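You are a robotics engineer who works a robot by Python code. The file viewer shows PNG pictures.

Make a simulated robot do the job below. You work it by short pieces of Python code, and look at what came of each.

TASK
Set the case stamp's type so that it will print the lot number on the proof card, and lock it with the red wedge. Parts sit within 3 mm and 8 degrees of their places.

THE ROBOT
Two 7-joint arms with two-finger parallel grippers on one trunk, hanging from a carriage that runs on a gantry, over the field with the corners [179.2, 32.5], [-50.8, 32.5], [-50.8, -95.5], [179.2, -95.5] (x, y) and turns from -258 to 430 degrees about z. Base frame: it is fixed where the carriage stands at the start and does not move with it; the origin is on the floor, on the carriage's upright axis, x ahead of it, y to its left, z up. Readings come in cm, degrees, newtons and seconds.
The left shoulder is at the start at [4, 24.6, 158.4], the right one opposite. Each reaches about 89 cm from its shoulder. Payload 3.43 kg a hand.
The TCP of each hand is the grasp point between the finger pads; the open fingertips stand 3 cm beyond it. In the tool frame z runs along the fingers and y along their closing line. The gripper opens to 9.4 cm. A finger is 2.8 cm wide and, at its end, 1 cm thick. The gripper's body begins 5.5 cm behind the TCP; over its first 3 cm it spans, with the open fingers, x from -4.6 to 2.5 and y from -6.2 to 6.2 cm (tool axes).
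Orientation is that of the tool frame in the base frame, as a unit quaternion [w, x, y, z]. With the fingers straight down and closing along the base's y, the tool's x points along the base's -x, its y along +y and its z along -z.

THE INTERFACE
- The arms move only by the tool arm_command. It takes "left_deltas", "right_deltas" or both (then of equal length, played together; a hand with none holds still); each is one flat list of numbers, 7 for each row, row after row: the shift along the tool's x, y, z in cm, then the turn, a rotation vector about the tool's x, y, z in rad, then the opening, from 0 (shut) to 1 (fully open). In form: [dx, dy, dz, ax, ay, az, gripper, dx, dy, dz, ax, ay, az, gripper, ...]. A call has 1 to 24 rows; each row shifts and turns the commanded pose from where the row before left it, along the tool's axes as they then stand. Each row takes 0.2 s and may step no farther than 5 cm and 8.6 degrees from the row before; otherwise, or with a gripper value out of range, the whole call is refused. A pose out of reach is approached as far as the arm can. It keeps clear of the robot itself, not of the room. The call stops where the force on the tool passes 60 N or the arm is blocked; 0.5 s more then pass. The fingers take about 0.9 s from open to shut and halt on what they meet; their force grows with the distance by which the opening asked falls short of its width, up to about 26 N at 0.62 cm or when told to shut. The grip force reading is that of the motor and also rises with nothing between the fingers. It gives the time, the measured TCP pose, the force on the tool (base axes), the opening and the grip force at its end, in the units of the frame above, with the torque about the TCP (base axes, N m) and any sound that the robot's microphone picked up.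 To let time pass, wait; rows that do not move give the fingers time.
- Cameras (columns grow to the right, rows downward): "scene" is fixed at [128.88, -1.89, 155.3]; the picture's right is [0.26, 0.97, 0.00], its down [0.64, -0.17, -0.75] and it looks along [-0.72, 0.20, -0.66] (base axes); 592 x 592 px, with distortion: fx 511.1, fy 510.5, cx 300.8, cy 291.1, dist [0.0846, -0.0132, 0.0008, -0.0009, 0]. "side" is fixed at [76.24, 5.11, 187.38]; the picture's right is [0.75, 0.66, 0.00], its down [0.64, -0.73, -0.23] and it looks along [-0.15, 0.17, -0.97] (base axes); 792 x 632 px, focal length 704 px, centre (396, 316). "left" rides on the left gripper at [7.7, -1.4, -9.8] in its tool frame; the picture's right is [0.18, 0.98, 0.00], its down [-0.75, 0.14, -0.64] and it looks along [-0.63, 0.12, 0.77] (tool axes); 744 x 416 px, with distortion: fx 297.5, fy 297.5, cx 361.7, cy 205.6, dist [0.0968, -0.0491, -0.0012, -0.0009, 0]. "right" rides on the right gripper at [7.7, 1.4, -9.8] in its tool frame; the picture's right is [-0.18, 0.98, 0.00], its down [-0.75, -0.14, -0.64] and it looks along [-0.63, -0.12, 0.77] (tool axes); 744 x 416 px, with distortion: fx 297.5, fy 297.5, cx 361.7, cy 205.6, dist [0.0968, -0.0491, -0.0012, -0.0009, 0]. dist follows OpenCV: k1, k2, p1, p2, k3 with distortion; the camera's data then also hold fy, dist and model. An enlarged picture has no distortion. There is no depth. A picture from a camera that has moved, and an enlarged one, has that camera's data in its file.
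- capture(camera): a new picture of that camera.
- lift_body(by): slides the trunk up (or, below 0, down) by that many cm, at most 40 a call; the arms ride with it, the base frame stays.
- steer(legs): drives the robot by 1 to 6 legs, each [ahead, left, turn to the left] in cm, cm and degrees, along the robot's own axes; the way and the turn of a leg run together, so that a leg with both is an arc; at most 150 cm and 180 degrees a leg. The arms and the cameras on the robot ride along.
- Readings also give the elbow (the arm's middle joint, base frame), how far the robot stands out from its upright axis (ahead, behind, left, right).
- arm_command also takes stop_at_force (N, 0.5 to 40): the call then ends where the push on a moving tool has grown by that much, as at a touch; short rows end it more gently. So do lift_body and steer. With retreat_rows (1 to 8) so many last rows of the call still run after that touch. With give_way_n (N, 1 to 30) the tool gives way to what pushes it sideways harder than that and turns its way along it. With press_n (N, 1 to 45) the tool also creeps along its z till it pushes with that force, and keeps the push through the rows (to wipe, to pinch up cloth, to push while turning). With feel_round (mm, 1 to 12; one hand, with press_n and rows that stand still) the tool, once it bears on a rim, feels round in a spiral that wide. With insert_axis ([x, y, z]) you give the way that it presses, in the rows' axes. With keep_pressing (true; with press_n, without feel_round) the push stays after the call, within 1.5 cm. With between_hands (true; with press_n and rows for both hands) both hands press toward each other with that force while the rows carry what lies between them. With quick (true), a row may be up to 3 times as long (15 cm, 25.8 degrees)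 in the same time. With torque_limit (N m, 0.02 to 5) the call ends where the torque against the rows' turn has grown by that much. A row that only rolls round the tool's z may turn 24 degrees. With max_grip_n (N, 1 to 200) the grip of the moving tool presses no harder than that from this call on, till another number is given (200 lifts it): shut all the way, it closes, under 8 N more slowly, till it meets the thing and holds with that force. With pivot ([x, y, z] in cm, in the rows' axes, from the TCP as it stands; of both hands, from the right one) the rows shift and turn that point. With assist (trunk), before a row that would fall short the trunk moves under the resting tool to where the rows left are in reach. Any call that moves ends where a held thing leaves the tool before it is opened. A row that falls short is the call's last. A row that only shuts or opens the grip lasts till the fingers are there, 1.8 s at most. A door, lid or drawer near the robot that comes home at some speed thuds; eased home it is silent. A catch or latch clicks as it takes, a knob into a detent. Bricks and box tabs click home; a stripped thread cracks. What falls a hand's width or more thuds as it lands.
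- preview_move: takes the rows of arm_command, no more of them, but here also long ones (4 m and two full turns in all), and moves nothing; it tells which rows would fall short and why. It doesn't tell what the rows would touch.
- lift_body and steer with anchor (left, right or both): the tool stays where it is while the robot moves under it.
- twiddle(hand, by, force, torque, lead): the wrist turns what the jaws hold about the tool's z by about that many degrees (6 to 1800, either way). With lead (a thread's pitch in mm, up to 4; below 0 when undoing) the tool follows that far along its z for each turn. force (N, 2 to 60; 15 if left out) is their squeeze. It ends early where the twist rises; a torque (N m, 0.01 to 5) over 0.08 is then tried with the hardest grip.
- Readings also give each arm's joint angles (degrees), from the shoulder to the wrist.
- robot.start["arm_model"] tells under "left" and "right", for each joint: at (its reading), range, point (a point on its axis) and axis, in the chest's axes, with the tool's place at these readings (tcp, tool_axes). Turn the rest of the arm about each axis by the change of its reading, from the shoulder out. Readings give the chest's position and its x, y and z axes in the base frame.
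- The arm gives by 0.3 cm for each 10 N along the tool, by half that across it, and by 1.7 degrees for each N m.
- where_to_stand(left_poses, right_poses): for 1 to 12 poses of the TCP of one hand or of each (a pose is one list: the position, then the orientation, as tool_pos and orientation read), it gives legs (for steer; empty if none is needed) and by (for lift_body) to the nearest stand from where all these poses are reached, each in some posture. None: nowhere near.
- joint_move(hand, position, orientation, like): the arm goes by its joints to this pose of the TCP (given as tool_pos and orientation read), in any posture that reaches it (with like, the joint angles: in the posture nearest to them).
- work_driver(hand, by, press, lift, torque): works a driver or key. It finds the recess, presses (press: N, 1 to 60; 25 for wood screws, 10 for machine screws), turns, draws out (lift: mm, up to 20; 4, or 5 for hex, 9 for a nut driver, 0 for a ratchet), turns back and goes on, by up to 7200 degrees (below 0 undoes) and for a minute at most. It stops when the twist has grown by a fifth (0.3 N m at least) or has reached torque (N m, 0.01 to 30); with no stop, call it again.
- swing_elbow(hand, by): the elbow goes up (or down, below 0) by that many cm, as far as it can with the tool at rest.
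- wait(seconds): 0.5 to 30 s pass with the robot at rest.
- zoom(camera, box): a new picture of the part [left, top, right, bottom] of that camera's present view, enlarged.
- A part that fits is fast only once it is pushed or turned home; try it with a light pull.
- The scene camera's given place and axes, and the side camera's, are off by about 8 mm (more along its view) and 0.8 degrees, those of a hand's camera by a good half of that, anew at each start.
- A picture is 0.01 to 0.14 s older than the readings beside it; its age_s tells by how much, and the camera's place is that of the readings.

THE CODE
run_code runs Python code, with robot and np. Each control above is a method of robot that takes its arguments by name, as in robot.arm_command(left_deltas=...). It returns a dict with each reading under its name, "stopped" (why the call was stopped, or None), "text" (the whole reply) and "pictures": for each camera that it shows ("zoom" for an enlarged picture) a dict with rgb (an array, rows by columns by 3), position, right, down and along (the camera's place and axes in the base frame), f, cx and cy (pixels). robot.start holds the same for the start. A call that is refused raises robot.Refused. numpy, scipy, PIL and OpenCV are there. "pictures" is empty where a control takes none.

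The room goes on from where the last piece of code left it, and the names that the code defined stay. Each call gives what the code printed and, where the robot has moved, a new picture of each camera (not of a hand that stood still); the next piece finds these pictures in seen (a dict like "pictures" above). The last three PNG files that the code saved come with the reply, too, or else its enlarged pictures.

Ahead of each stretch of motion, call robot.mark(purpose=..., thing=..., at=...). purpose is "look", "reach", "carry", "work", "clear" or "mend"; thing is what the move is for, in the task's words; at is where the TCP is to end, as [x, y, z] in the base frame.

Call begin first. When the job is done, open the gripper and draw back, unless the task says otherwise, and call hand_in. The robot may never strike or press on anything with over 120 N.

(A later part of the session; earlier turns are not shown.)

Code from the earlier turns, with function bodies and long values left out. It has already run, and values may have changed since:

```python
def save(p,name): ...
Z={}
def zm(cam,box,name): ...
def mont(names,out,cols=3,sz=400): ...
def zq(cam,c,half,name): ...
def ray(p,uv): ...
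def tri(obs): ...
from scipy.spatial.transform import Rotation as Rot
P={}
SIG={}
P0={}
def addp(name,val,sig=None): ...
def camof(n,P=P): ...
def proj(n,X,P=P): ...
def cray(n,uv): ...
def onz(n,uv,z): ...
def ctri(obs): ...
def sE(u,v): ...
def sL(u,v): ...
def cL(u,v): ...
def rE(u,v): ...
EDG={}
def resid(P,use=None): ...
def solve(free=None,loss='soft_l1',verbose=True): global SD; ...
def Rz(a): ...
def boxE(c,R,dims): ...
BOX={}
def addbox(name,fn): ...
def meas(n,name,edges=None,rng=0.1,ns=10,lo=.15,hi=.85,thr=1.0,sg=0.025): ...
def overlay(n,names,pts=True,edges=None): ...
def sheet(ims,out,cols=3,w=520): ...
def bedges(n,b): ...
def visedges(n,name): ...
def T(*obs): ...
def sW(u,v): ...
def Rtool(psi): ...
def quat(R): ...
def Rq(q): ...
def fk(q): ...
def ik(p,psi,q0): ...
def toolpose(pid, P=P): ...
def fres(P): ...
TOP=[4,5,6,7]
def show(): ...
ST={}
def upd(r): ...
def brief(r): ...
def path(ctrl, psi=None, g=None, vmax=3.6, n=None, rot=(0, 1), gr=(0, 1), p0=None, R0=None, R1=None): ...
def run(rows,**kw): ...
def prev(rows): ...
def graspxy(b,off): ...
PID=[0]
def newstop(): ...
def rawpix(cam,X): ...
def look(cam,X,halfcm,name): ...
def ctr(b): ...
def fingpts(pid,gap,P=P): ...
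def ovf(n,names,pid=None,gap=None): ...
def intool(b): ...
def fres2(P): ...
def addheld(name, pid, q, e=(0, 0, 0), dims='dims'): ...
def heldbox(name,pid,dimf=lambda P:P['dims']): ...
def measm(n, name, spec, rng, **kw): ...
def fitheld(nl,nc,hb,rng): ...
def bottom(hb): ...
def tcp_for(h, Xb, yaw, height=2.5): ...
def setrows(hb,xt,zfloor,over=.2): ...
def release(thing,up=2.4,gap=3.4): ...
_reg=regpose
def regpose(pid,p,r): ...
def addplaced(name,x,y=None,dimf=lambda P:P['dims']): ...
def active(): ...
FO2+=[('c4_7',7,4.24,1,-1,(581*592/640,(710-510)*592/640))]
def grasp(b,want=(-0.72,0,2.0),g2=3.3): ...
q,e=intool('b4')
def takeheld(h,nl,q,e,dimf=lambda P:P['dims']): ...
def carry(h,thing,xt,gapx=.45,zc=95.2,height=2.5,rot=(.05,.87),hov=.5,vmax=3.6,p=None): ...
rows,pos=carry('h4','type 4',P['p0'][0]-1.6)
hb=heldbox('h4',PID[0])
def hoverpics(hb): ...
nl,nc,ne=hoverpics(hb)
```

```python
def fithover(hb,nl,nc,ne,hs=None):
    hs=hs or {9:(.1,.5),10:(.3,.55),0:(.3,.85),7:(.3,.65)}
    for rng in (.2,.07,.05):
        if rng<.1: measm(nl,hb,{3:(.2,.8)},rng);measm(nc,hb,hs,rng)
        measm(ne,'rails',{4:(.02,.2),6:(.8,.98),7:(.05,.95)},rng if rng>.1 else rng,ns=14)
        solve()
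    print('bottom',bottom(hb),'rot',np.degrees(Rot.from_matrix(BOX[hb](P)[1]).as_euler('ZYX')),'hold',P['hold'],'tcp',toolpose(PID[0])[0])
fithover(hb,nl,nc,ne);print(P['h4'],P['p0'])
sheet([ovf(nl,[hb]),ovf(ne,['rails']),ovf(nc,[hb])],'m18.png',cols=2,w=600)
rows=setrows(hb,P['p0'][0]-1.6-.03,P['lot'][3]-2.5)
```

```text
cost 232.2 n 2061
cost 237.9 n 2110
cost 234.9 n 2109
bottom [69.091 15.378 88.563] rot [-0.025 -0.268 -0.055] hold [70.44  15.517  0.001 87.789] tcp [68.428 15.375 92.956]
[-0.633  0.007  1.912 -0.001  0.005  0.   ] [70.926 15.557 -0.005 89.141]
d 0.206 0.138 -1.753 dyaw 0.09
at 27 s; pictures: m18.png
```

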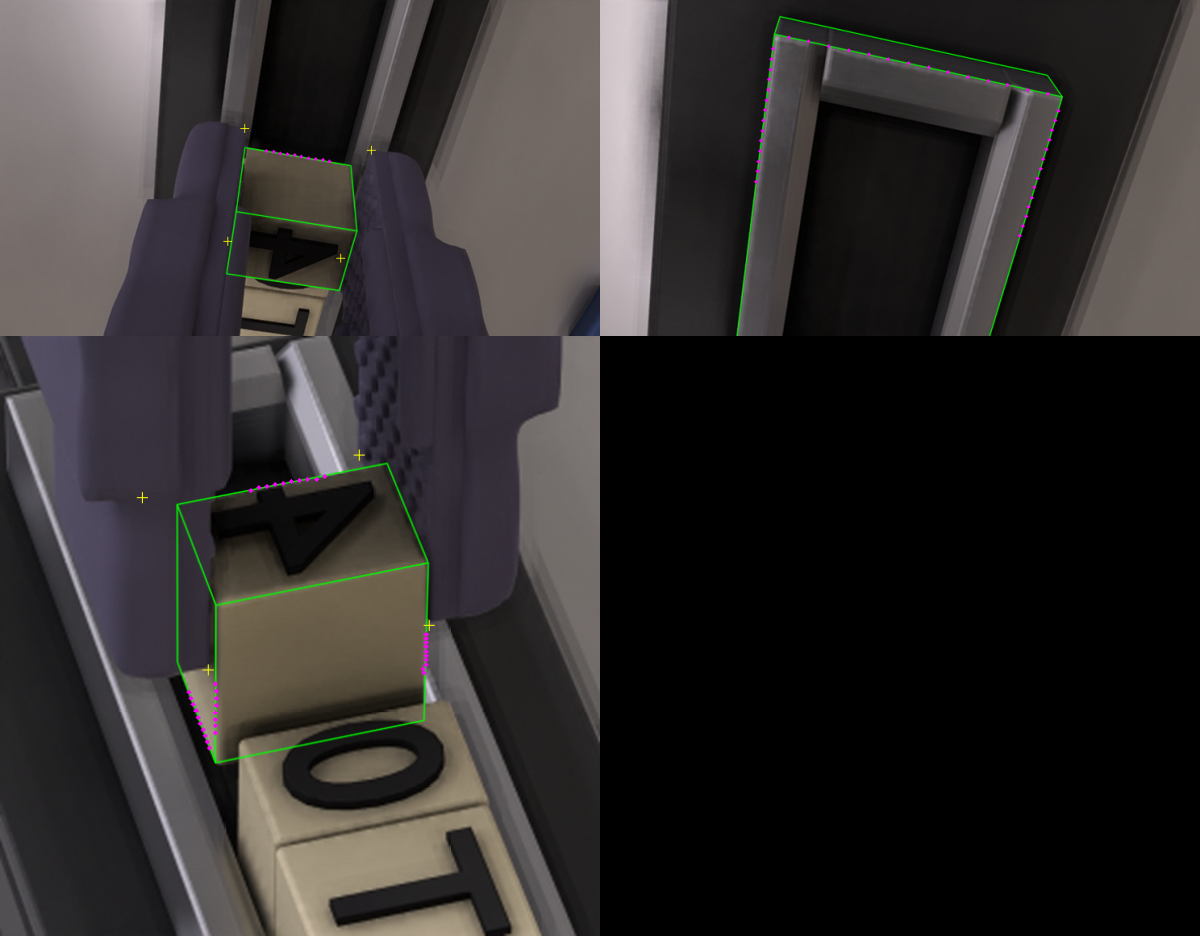

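```python
def setrows(hb,xt,zfloor,over=.28,pre=.16):
    B=bottom(hb);t,R=toolpose(PID[0]);yt=P['hold'][1]+(xt-P['hold'][0])*P['hold'][2]
    dx,dy,dz=xt-B[0],yt-B[1],zfloor+.14-B[2]
    Rb=BOX[hb](P)[1];dyaw=P['hold'][2]-Rot.from_matrix(Rb).as_euler('ZYX')[0]
    print('d',round(dx,3),round(dy,3),round(dz,3),'dyaw',round(np.degrees(dyaw),2))
    X=[(dx-pre)*.6,(dx-pre)*.4,0,pre*.5,pre*.5];fy=[1,0,0,0,0];fz=[.17,.28,.28,.17,.10]
    rows=[np.r_[R.T@[a,dy*b,dz*c],0,0,0,0] for a,b,c in zip(X,fy,fz)]
    if abs(dyaw)>.006: rows[0][5]=-dyaw
    rows+=[np.r_[R.T@[0,0,-.07],0,0,0,0]]*int(round((.14+over)/.07))
    return np.array(rows)
rows=setrows(hb,P['p0'][0]-1.6-.02,P['lot'][3]-2.52)
r=run(rows,stop_at_force=3)
def seated(h,nb,dimf=lambda P:P['dims']):
    newstop();hb=heldbox(h,PID[0],dimf);nl,nc,ne=hoverpics(hb);fithover(hb,nl,nc,ne,{7:(.3,.7)})
    sheet([ovf(nl,[hb]),ovf(ne,['rails']),Z[nc]['rgb'].astype(np.uint8),ovf(nc,[hb])],'seat%d.png'%PID[0],cols=2,w=600)
    print('pitch to neighbour',P[nb][0]-bottom(hb)[0]);return hb
hb=seated('h4','p0')
```

```text
d 0.216 0.138 -1.773 dyaw 0.09
t 29.2 stopped stopped in row 10 (left hand): the force on the tool changed by as much as was asked; the commanded pose now lies on the row's line, as far along as the tool got pos [68.62, 15.53, 91.08] yaw/tilt [ 0.12 -0.57 -0.12] F [-0.7, -1.7, 1.0] M [-0.03, 0.03, 0.01] gap 2.32 grip 14.4 q [-7.0, 0.0, 1.5, 98.4, 13.8, -90.7, -15.1]
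stop 10 cam-derived tcp [68.555 15.425 90.985] reading [68.62 15.53 91.08]
cost 239.2 n 2154
cost 238.3 n 2180
cost 238.6 n 2180
bottom [69.283 15.542 86.674] rot [ 0.041 -0.32   0.016] hold [70.439 15.509  0.001 87.786] tcp [68.609 15.533 91.073]
pitch to neighbour 1.6415866655361242
at 29 s; pictures: scene, left, side, seat10.png
```

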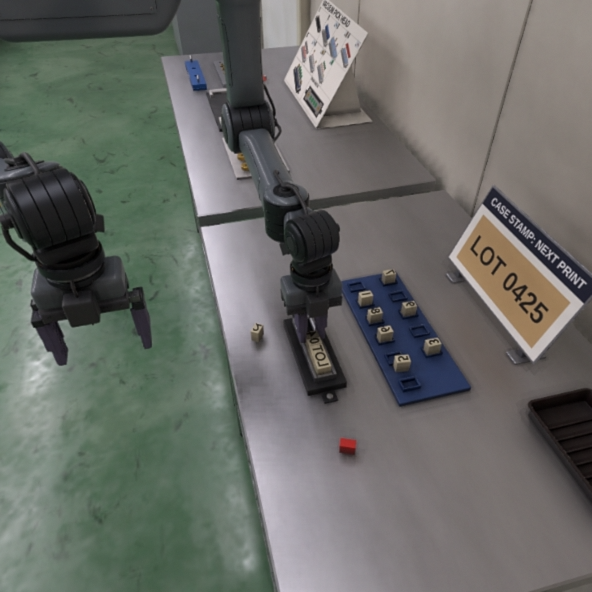

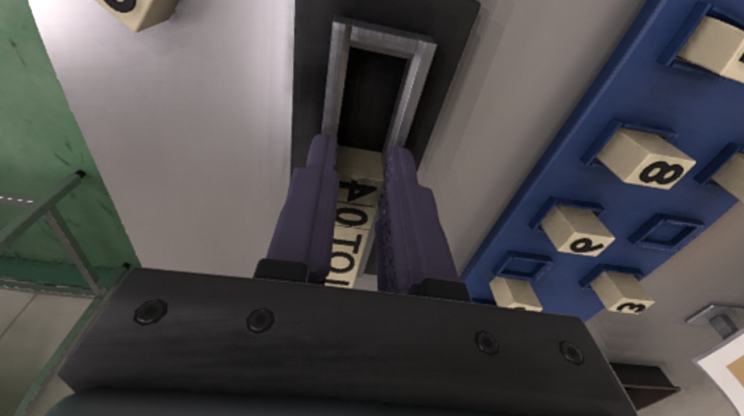

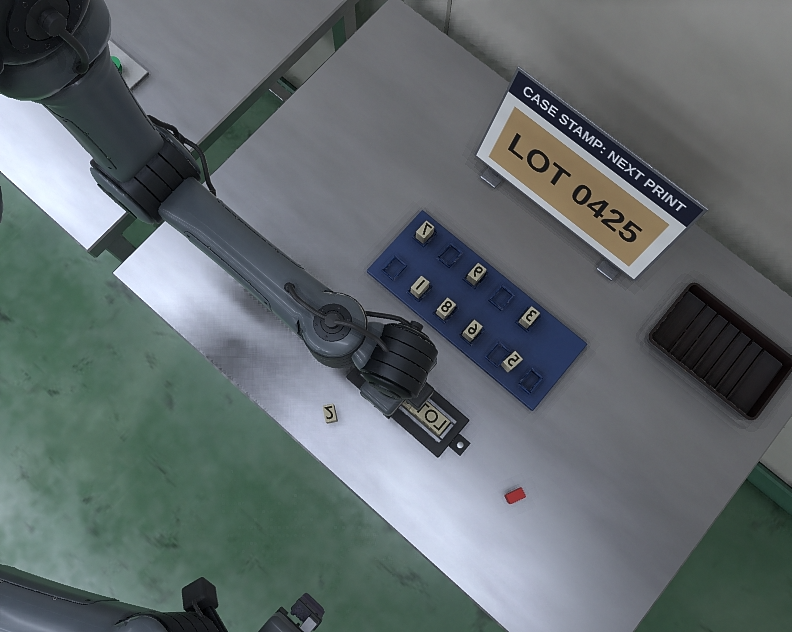

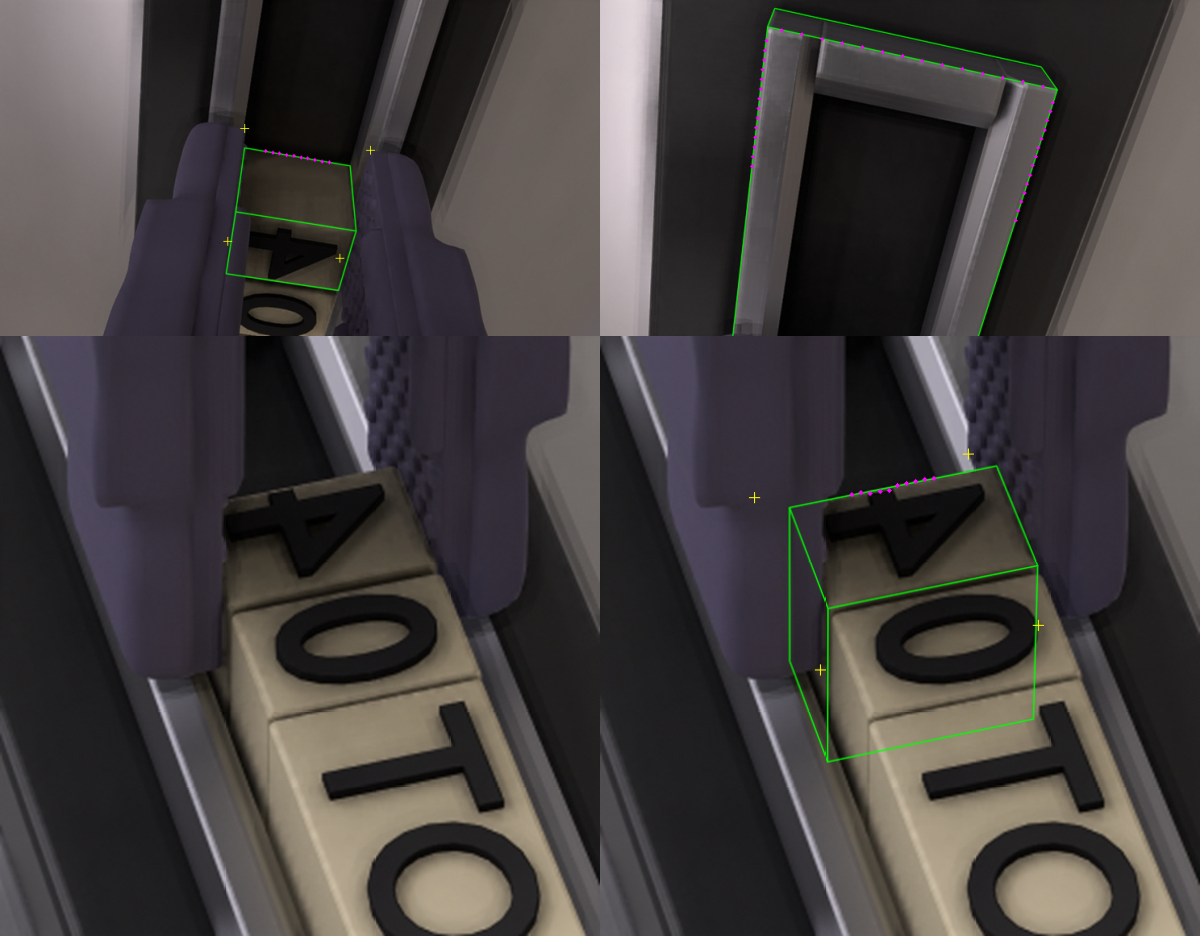

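```python
def fetch(prev_thing,thing,b,zh=92.0,zc=95.0,gap=4.2,off=.76):
    p,R=toolpose(PID[0]);ST['p']=p
    release(prev_thing)
    ST['p']=p+[0,0,2.4];p=ST['p'];xy,a=graspxy(b,off)
    robot.mark(purpose='reach',thing=thing,at=[*map(float,xy),zh-2.5])
    v=np.r_[xy-p[:2],0]
    rows,pos=path([p+.15*v+[0,0,1.6],[*xy,zc],[*xy,zh]],psi=a,g=gap,rot=(0,1));print(len(rows),pos[-1],a)
    r=run(rows);newstop();i=PID[0]
    look('left',ctr(b),3.0,'lg_%d'%i);look('scene',ctr(b)+[0,0,1.5],3.5,'cg_%d'%i);look('side',[67.5,15.5,89],5,'sS_%d'%i);look('scene',[68.5,15.5,89],4,'cS_%d'%i)
    return ['lg_%d'%i,'cg_%d'%i,'sS_%d'%i,'cS_%d'%i]
addplaced('p4',bottom(hb)[0])
N=fetch('type 4','type 2','b2')
for rng in (.3,.08,.05): meas(N[0],'b2',rng=rng);solve()
print(intool('b2'))
sheet([ovf(N[0],['b2']),overlay(N[2],['p4'],edges=TOP),ovf(N[1],['b2']),overlay(N[3],['p4'],edges=TOP)],'m19.png',cols=2,w=640)
```

```text
t 30.7 stopped None pos [68.62, 15.51, 93.35] yaw/tilt [ 0.34 -0.69 -0.  ] F [-0.3, -0.3, 0.0] M [0.0, 0.02, -0.01] gap 3.43 grip 0.0 q [-7.3, 0.9, 0.7, 102.2, 14.1, -94.3, -14.2]
17 [63.951  7.21  92.   ] -125.85456119952711
t 35.2 stopped None pos [63.93, 7.09, 92.03] yaw/tilt [-125.9     0.05   -0.1 ] F [-0.1, -0.3, -0.5] M [0.03, -0.03, -0.01] gap 4.22 grip 0.1 q [-12.4, -1.8, 0.1, 104.8, -36.8, -93.1, -89.5]
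stop 11 cam-derived tcp [63.789  7.329 92.058] reading [63.93  7.09 92.03]
cost 432.6 n 2253
cost 263.7 n 2263
cost 254.4 n 2257
(array([-0.673, -0.051,  4.548]), array([-0.064,  0.094,  0.218]))
at 35 s; pictures: scene, left, side, m19.png
```

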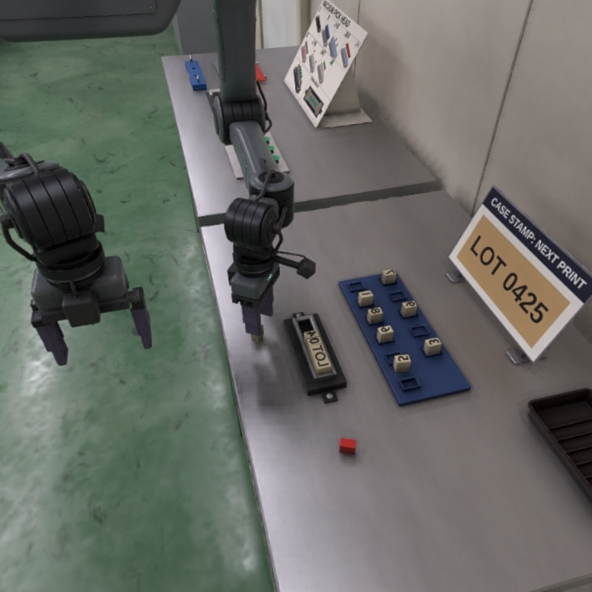

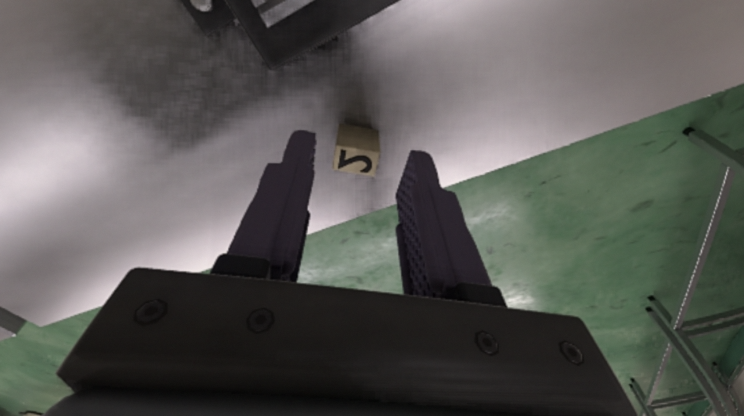

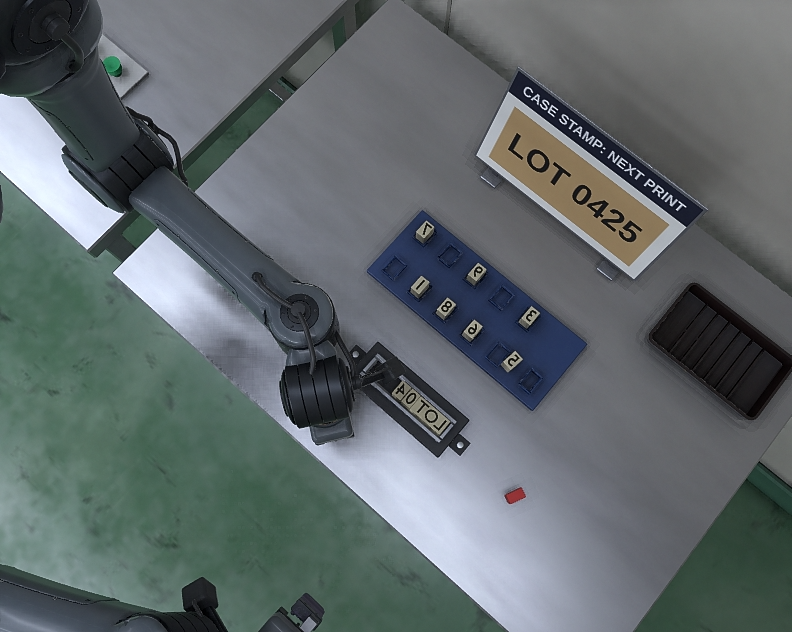

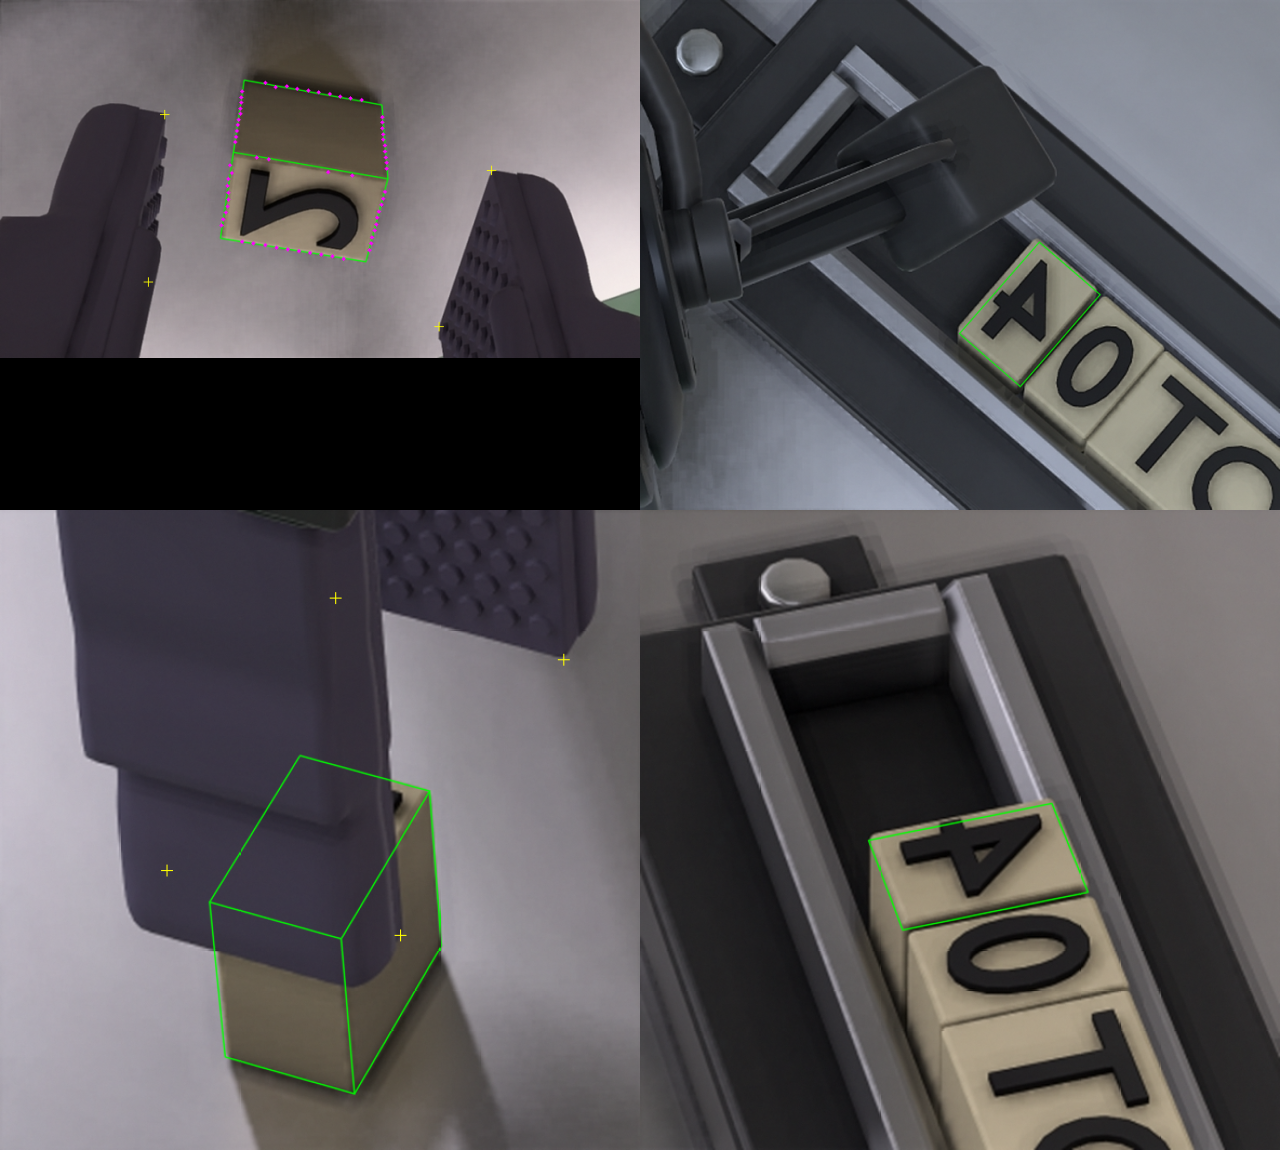

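```python
def fitplaced(name,ns,edges=(4,6,7)):
    for rng in (.1,.05):
        for n in ns: measm(n,name,{e_:(.08,.92) for e_ in edges},rng)
        solve(free=[name],verbose=False)
    print(name,P[name],'yaw',np.degrees(P[name][2]).round(2))
fitplaced('p4',N[2:])
addplaced('p0b',70.92);fitplaced('p0b',N[2:],(4,6,7,5))
r=grasp('b2',want=(-0.78,0,2.0))
newstop();i=PID[0];nl=look('left',ctr('b2'),2.5,'lk_%d'%i)
solve();q,e=intool('b2');print(q,e)
hb=takeheld('h2',nl,q,e)
sheet([ovf(nl,[hb]),overlay(N[2],['p4','p0b'],edges=TOP)],'m20.png',cols=2,w=700)
```

```text
p4 [69.365 15.488 -0.    89.359] yaw -0.02
p0b [70.898 15.558 -0.002 89.12 ] yaw -0.13
d [ 0.107 -0.051  2.548] yaw -0.06389313966471948
t 36.9 stopped None pos [63.97, 7.17, 89.57] yaw/tilt [-126.      0.21   -0.15] F [-0.2, 0.5, 0.4] M [0.01, 0.01, -0.01] gap 2.33 grip 14.2 q [-11.8, 1.6, -2.6, 100.4, -35.8, -88.5, -87.1]
stop 12 cam-derived tcp [63.671  7.325 89.46 ] reading [63.97  7.17 89.57]
cost 268.7 n 2385
[-0.694  0.108  2.027] [ 0.075 -0.023  0.253]
h2 [-0.703 -0.     1.954 -0.    -0.     0.   ]
at 37 s; pictures: scene, left, side, m20.png
```

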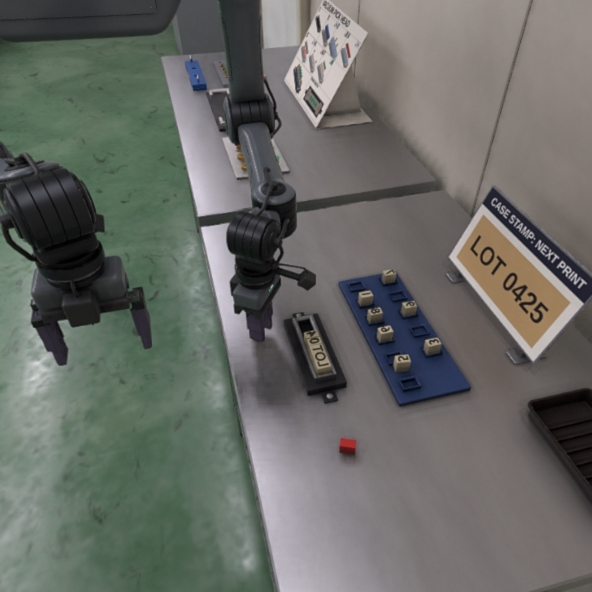

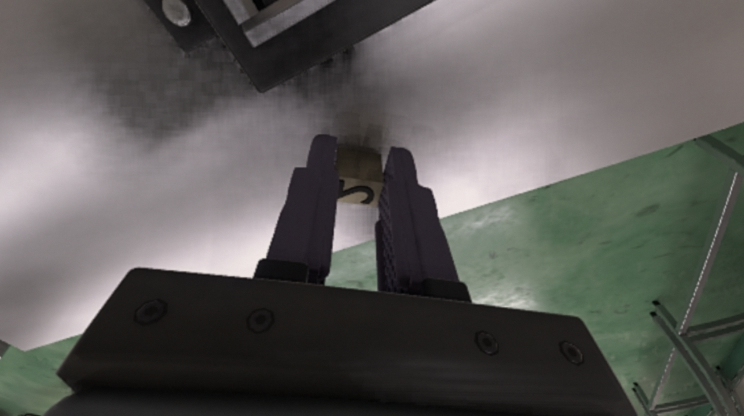

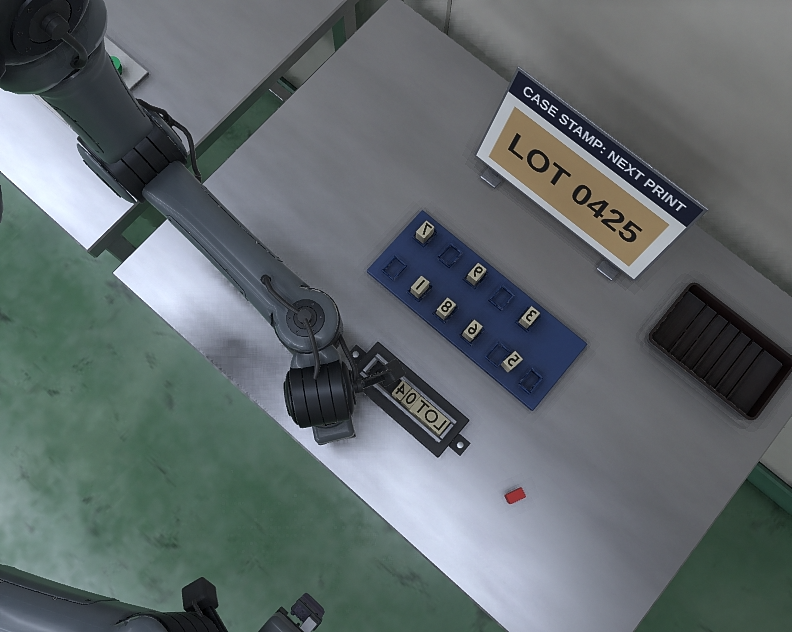

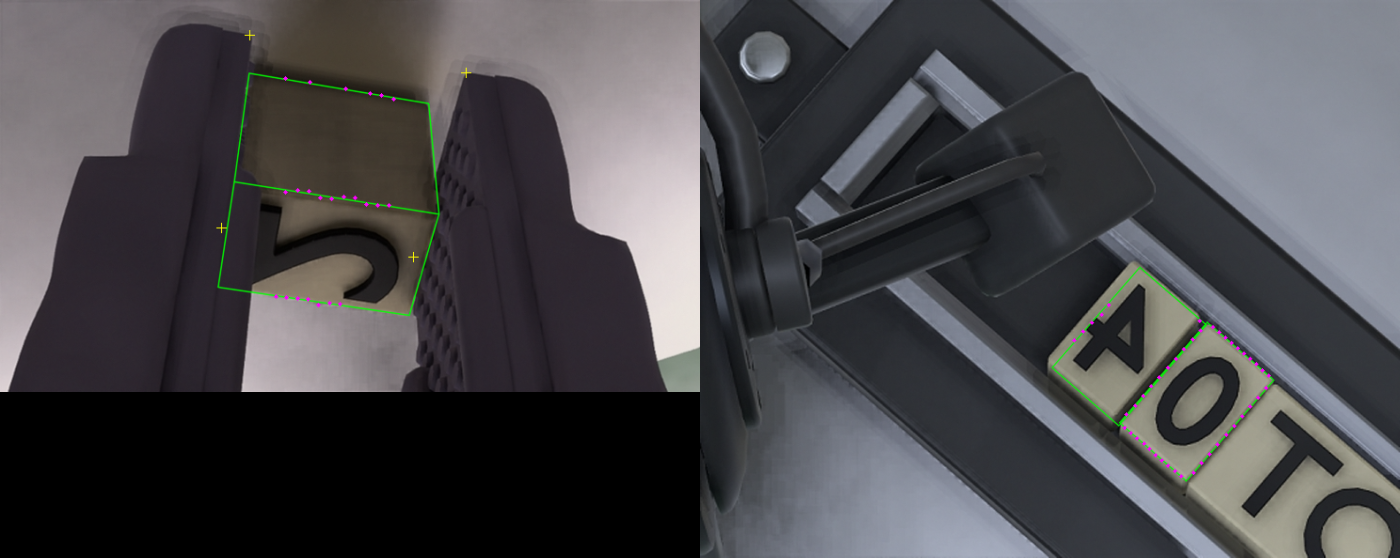

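```python
def fitplaced(name,ns,x0,edges=(4,6,7)):
    P[name][:]=[x0,P['hold'][1]+.02,0,P['p0'][3]];P0[name]=P[name].copy();SIG[name][3]=.02
    for rng in (.06,.05,.04):
        for n in ns: measm(n,name,{e_:(.06,.94) for e_ in edges},rng,ns=14)
        solve(free=[name],verbose=False)
    print(name,P[name],'yaw',np.degrees(P[name][2]).round(2))
fitplaced('p4',N[2:],69.22)
sheet([overlay(N[3],['p4','p0b'],edges=TOP),overlay(N[2],['p4','p0b'],edges=TOP)],'m21.png',cols=2,w=700)
solve()
rows,pos=carry('h2','type 2',P['p4'][0]-1.6,gapx=.5);print(pos[-6:])
```

```text
p4 [69.168 15.55   0.005 89.112] yaw 0.27
cost 271.7 n 2461
21 every row is in reach
[66.366 15.514 92.713]
[[65.986 14.833 94.659]
 [66.165 15.257 94.04 ]
 [66.271 15.44  93.477]
 [66.329 15.5   93.055]
 [66.357 15.513 92.798]
 [66.366 15.514 92.713]]
at 37 s; pictures: scene, side, m21.png
```

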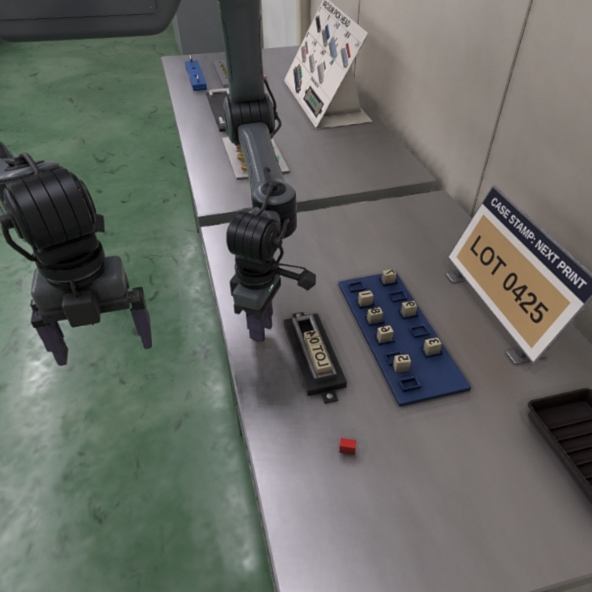

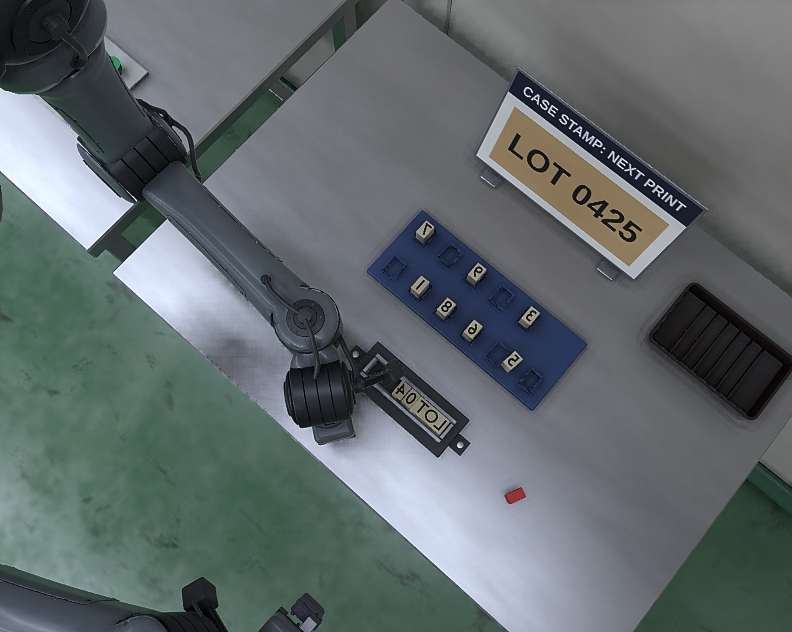

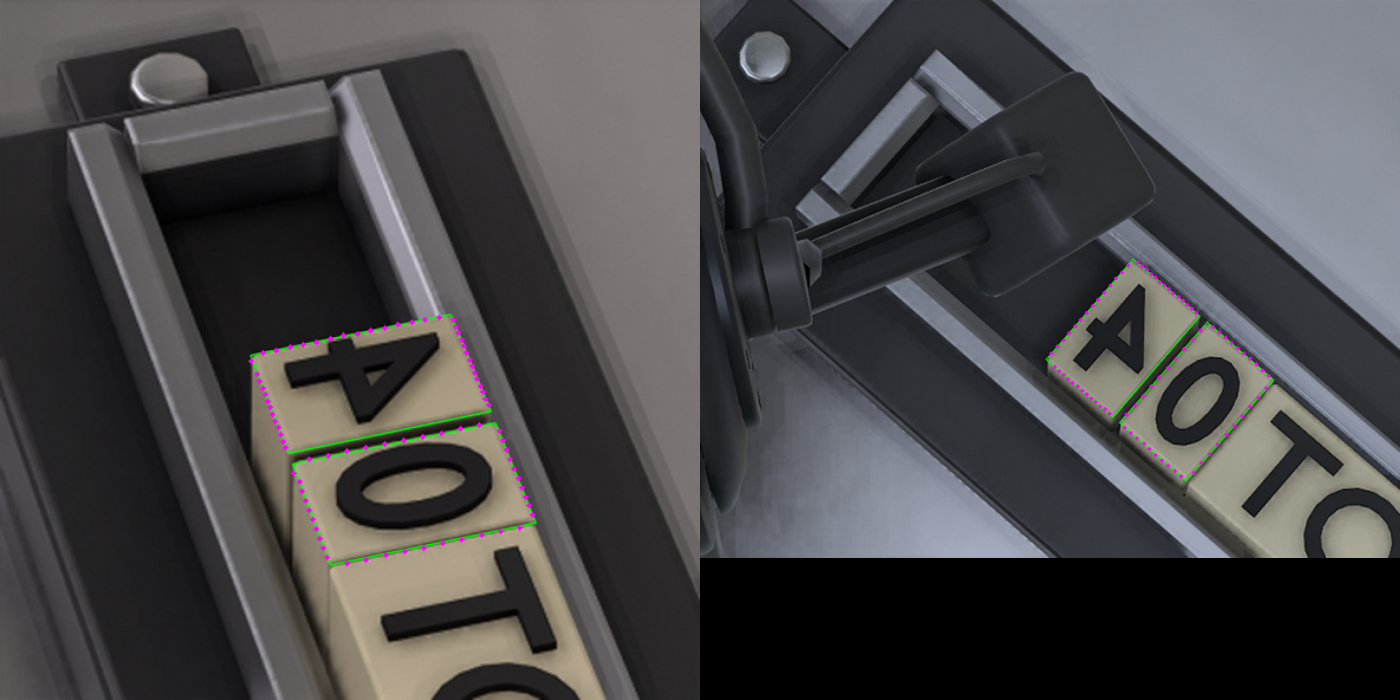

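```python
r=run(rows)
newstop();hb=heldbox('h2',PID[0]);nl,nc,ne=hoverpics(hb)
fithover(hb,nl,nc,ne);print(P['h2'],P['p4'])
sheet([ovf(nl,[hb]),ovf(ne,['rails']),ovf(nc,[hb,'p4'])],'m22.png',cols=2,w=640)
```

```text
t 41.6 stopped None pos [66.6, 15.74, 92.69] yaw/tilt [-0.23 -0.12 -0.46] F [0.2, -0.9, 0.2] M [0.01, -0.02, -0.02] gap 2.33 grip 15.4 q [-10.4, -0.1, 2.4, 103.8, 11.5, -93.4, -13.8]
stop 13 cam-derived tcp [66.51  15.609 92.402] reading [66.6  15.74 92.69]
cost 275.9 n 2512
cost 283.2 n 2551
cost 280.3 n 2553
bottom [67.275 15.647 88.074] rot [-0.069 -0.078 -0.438] hold [70.415 15.516  0.001 87.761] tcp [66.545 15.662 92.545]
[-0.721  0.02   1.986 -0.001  0.002  0.001] [69.169 15.55   0.005 89.115]
at 42 s; pictures: scene, left, side, m22.png
```

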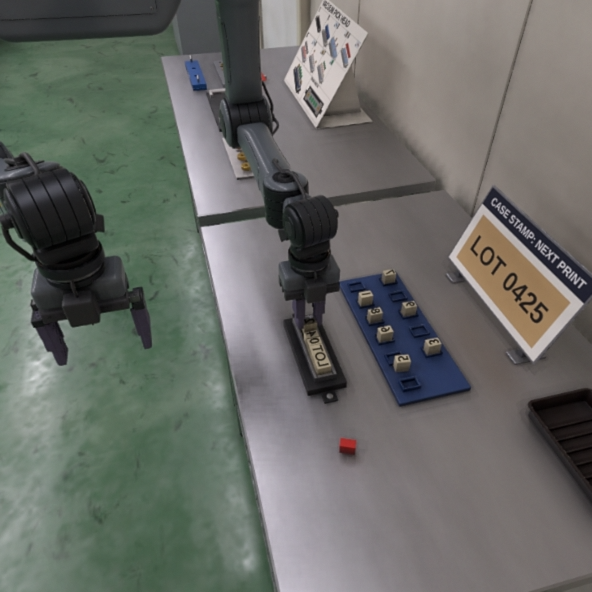

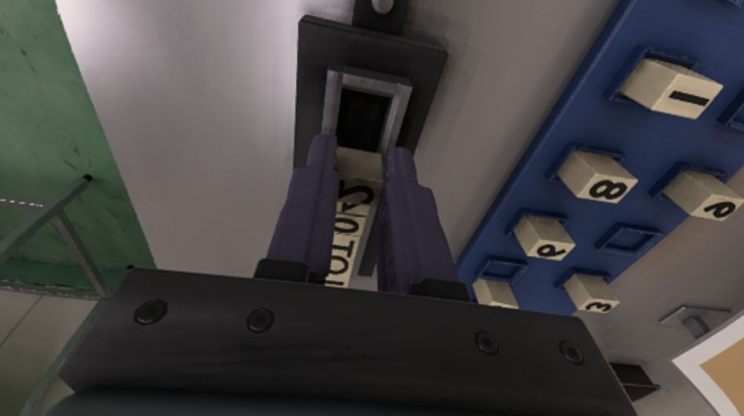

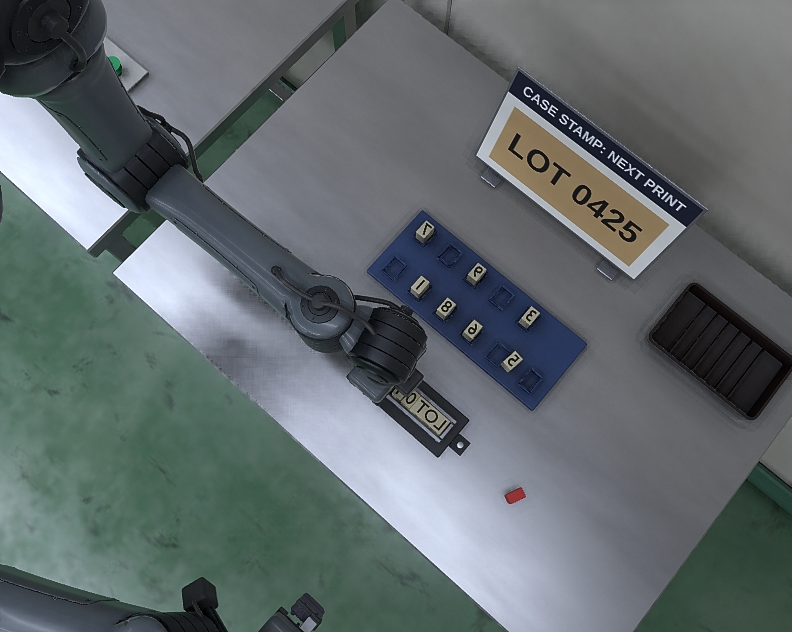

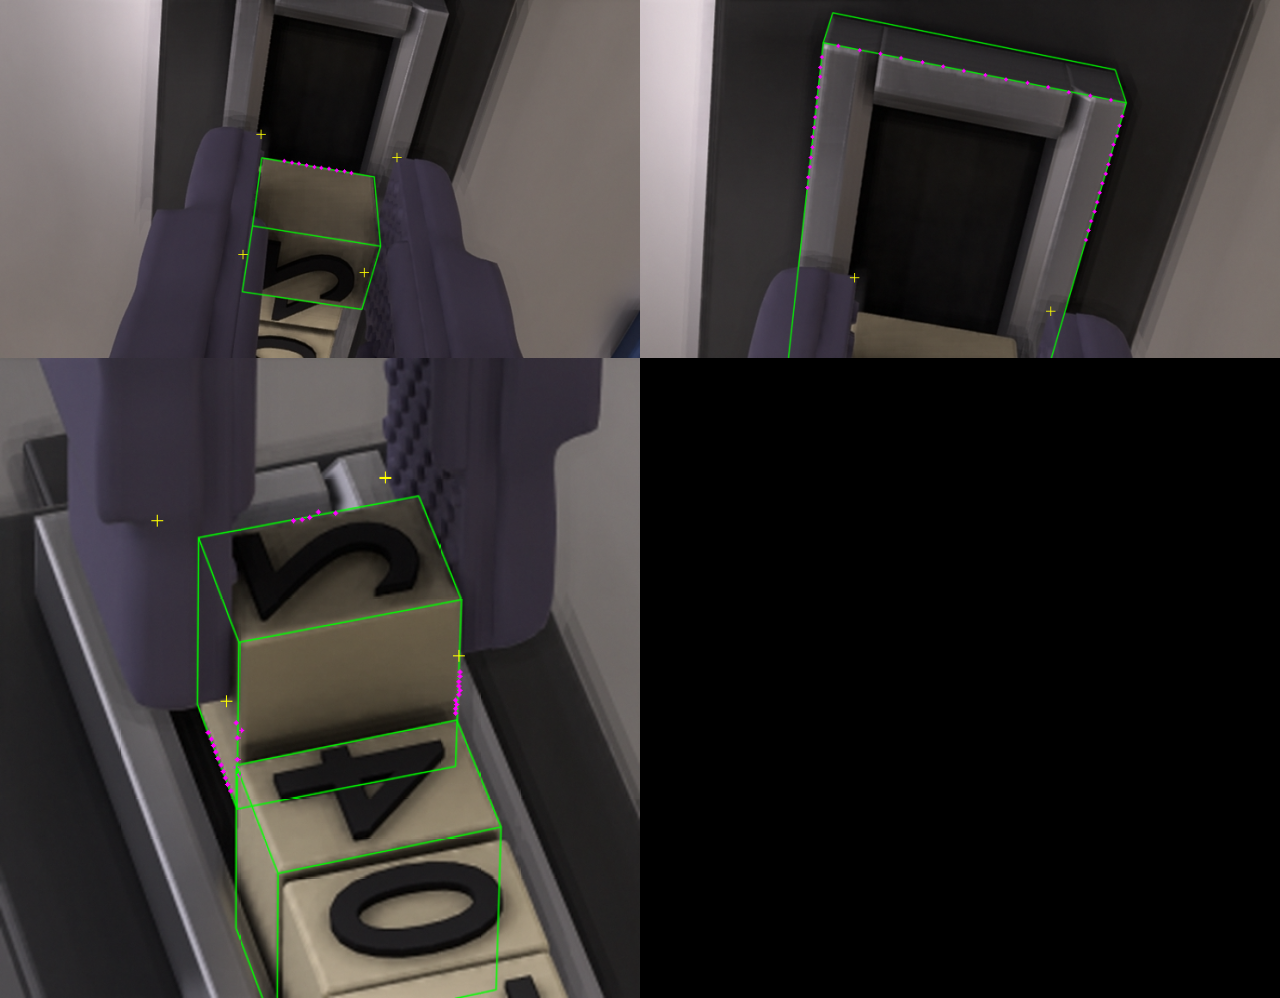

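```python
def setrows(hb,xt,zfloor,xfree,over=.28,ybias=-.01):
    # down at xfree (clear of the neighbour), then along the channel to xt, then to the floor
    B=bottom(hb);t,R=toolpose(PID[0]);yt=P['hold'][1]+(xt-P['hold'][0])*P['hold'][2]+ybias
    Rb=BOX[hb](P)[1];w=Rot.from_matrix(Rz(P['hold'][2])@Rb.T).as_rotvec();w[np.abs(w)<.005]=0
    B=B+np.cross(w,B-t)
    dx,dy,dz,sx=xfree-B[0],yt-B[1],zfloor+.12-B[2],xt-xfree
    print('d',round(dx,3),round(dy,3),round(dz,3),'slide',round(sx,3),'turn',np.degrees(w).round(2))
    X=[dx*.7,dx*.3,0,sx*.2,sx*.45,sx*.35];fy=[1,0,0,0,0,0];fz=[.08,.28,.32,.2,.08,.04]
    R1=Rot.from_rotvec(w).as_matrix()@R
    rows=[np.r_[(R if j==0 else R1).T@[a,dy*b,dz*c],0,0,0,0] for j,(a,b,c) in enumerate(zip(X,fy,fz))]
    rows[0][3:6]=R.T@w
    rows+=[np.r_[R1.T@[0,0,-.07],0,0,0,0]]*int(round((.12+over)/.07))
    return np.array(rows)
snug=lambda j: P['lot'][0]-2.7-.8-1.6*j
print(snug(0),snug(1),snug(2))
rows=setrows(hb,snug(2)-.02,P['lot'][3]-2.52,P['p4'][0]-1.6-.15)
r=run(rows,stop_at_force=3)
hb=seated('h2','p4')
```

```text
70.9398547038059 69.33985470380591 67.7398547038059
d 0.144 -0.177 -1.331 slide 0.3 turn [0.44 0.   0.  ]
t 43.9 stopped stopped in row 9 (left hand): the force on the tool changed by as much as was asked; the commanded pose now lies on the row's line, as far along as the tool got pos [67.04, 15.43, 91.09] yaw/tilt [-0.11 -0.23  0.11] F [0.1, 0.1, 0.3] M [-0.02, -0.01, -0.01] gap 2.33 grip 15.2 q [-9.6, 0.0, 1.8, 100.9, 11.5, -91.1, -13.2]
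stop 14 cam-derived tcp [66.883 15.448 91.102] reading [67.04 15.43 91.09]
cost 281.9 n 2604
cost 282.0 n 2624
cost 282.1 n 2624
bottom [67.728 15.49  86.66 ] rot [-0.045 -0.195  0.07 ] hold [70.415 15.512  0.001 87.761] tcp [66.985 15.466 91.13 ]
pitch to neighbour 1.4411518718712415
at 44 s; pictures: scene, left, side, seat14.png
```

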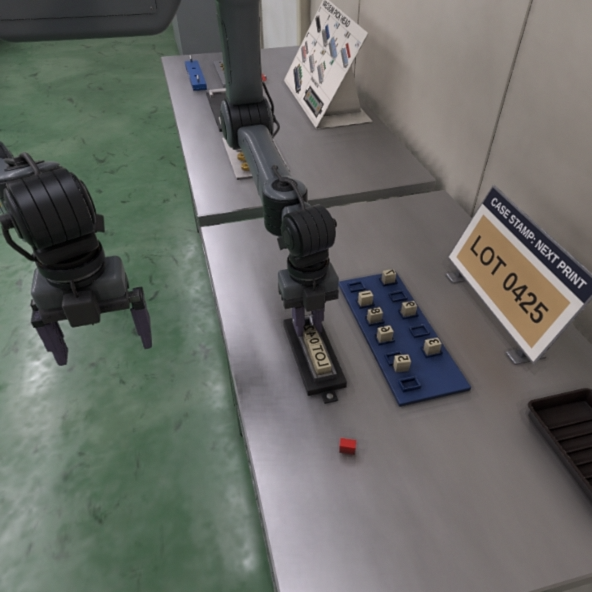

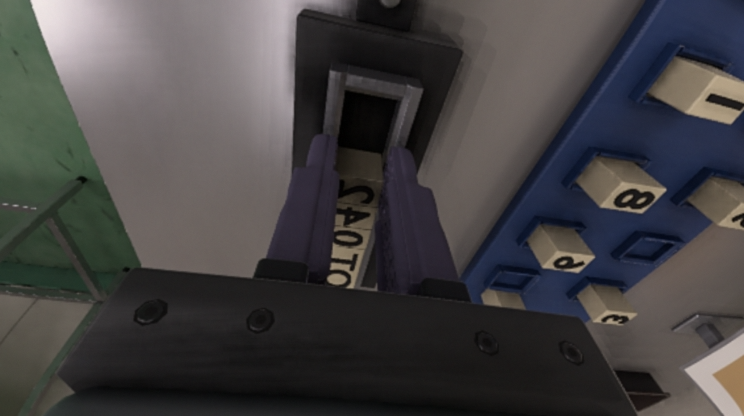

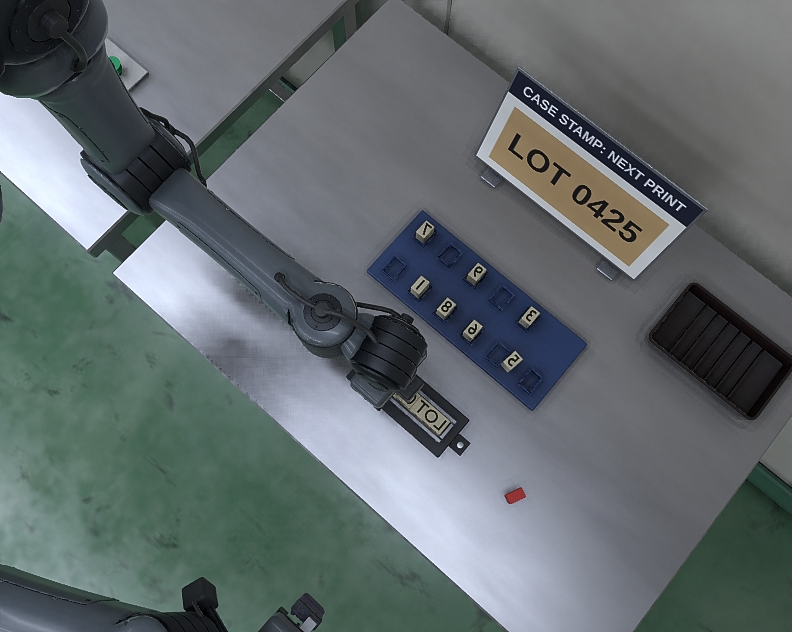

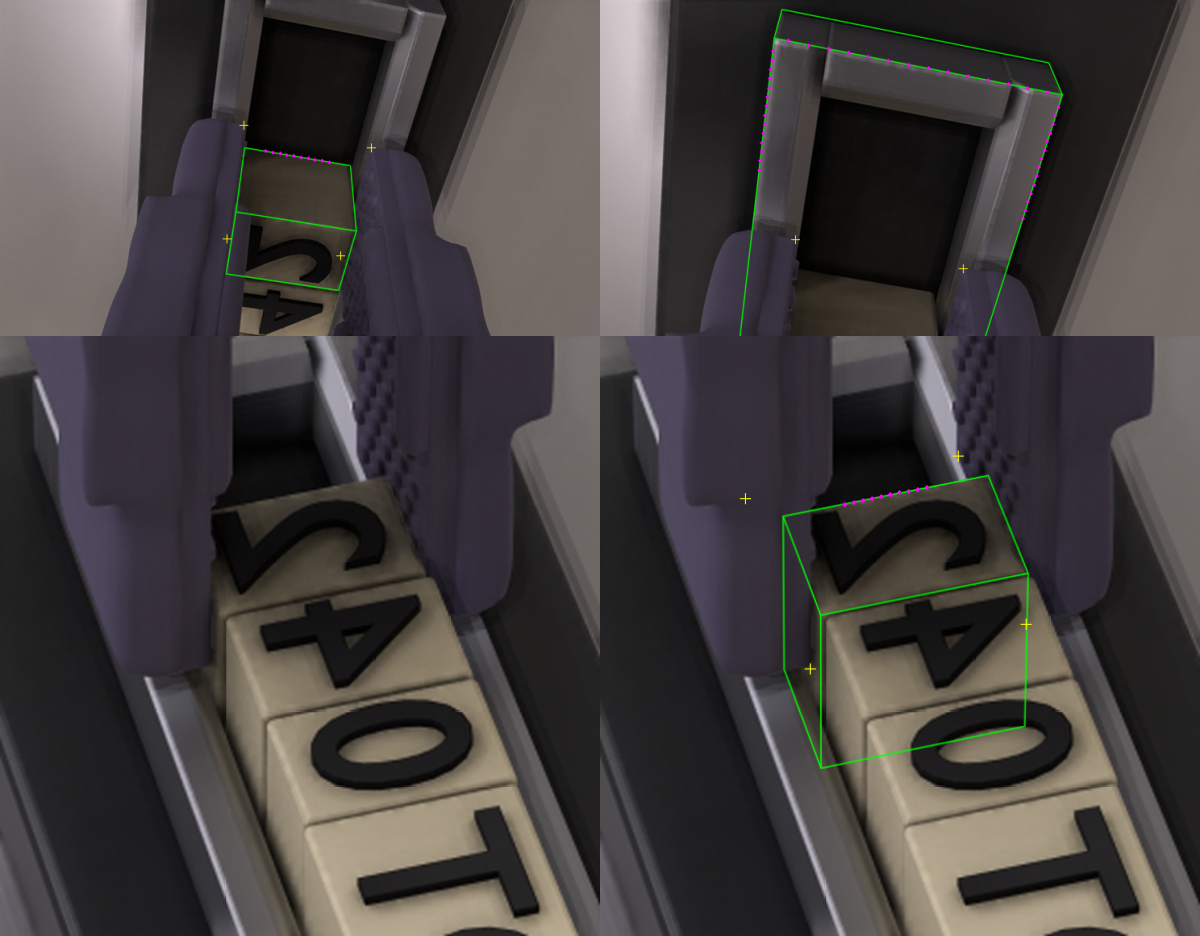

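```python
addplaced('p2',bottom(hb)[0])
N=fetch('type 2','type 5','b5',zh=93.0,zc=96.0)
for rng in (.3,.08,.05): meas(N[0],'b5',rng=rng);solve()
print(intool('b5'))
sheet([ovf(N[0],['b5']),overlay(N[2],['p2'],edges=TOP),ovf(N[1],['b5']),overlay(N[3],['p2'],edges=TOP)],'m23.png',cols=2,w=640)
```

```text
t 45.5 stopped None pos [67.03, 15.45, 93.43] yaw/tilt [-0.11 -0.34  0.11] F [-0.1, 0.2, -0.2] M [-0.03, -0.02, 0.01] gap 3.42 grip 0.0 q [-9.9, 0.9, 1.1, 104.7, 11.7, -94.7, -12.5]
8 [77.569 29.339 93.   ] -8.522280590767474
t 47.6 stopped None pos [77.47, 29.39, 93.2] yaw/tilt [-8.38  0.46 -0.03] F [0.4, 0.9, -0.2] M [0.01, 0.01, -0.01] gap 4.12 grip 0.0 q [12.8, 4.9, 19.8, 78.1, 2.6, -92.3, -31.1]
stop 15 cam-derived tcp [77.49  29.539 93.077] reading [77.47 29.39 93.2 ]
cost 421.6 n 2705
cost 289.8 n 2694
cost 288.2 n 2694
(array([-0.87 , -0.124,  4.592]), array([-0.2  , -0.483,  0.261]))
at 48 s; pictures: scene, left, side, m23.png
```

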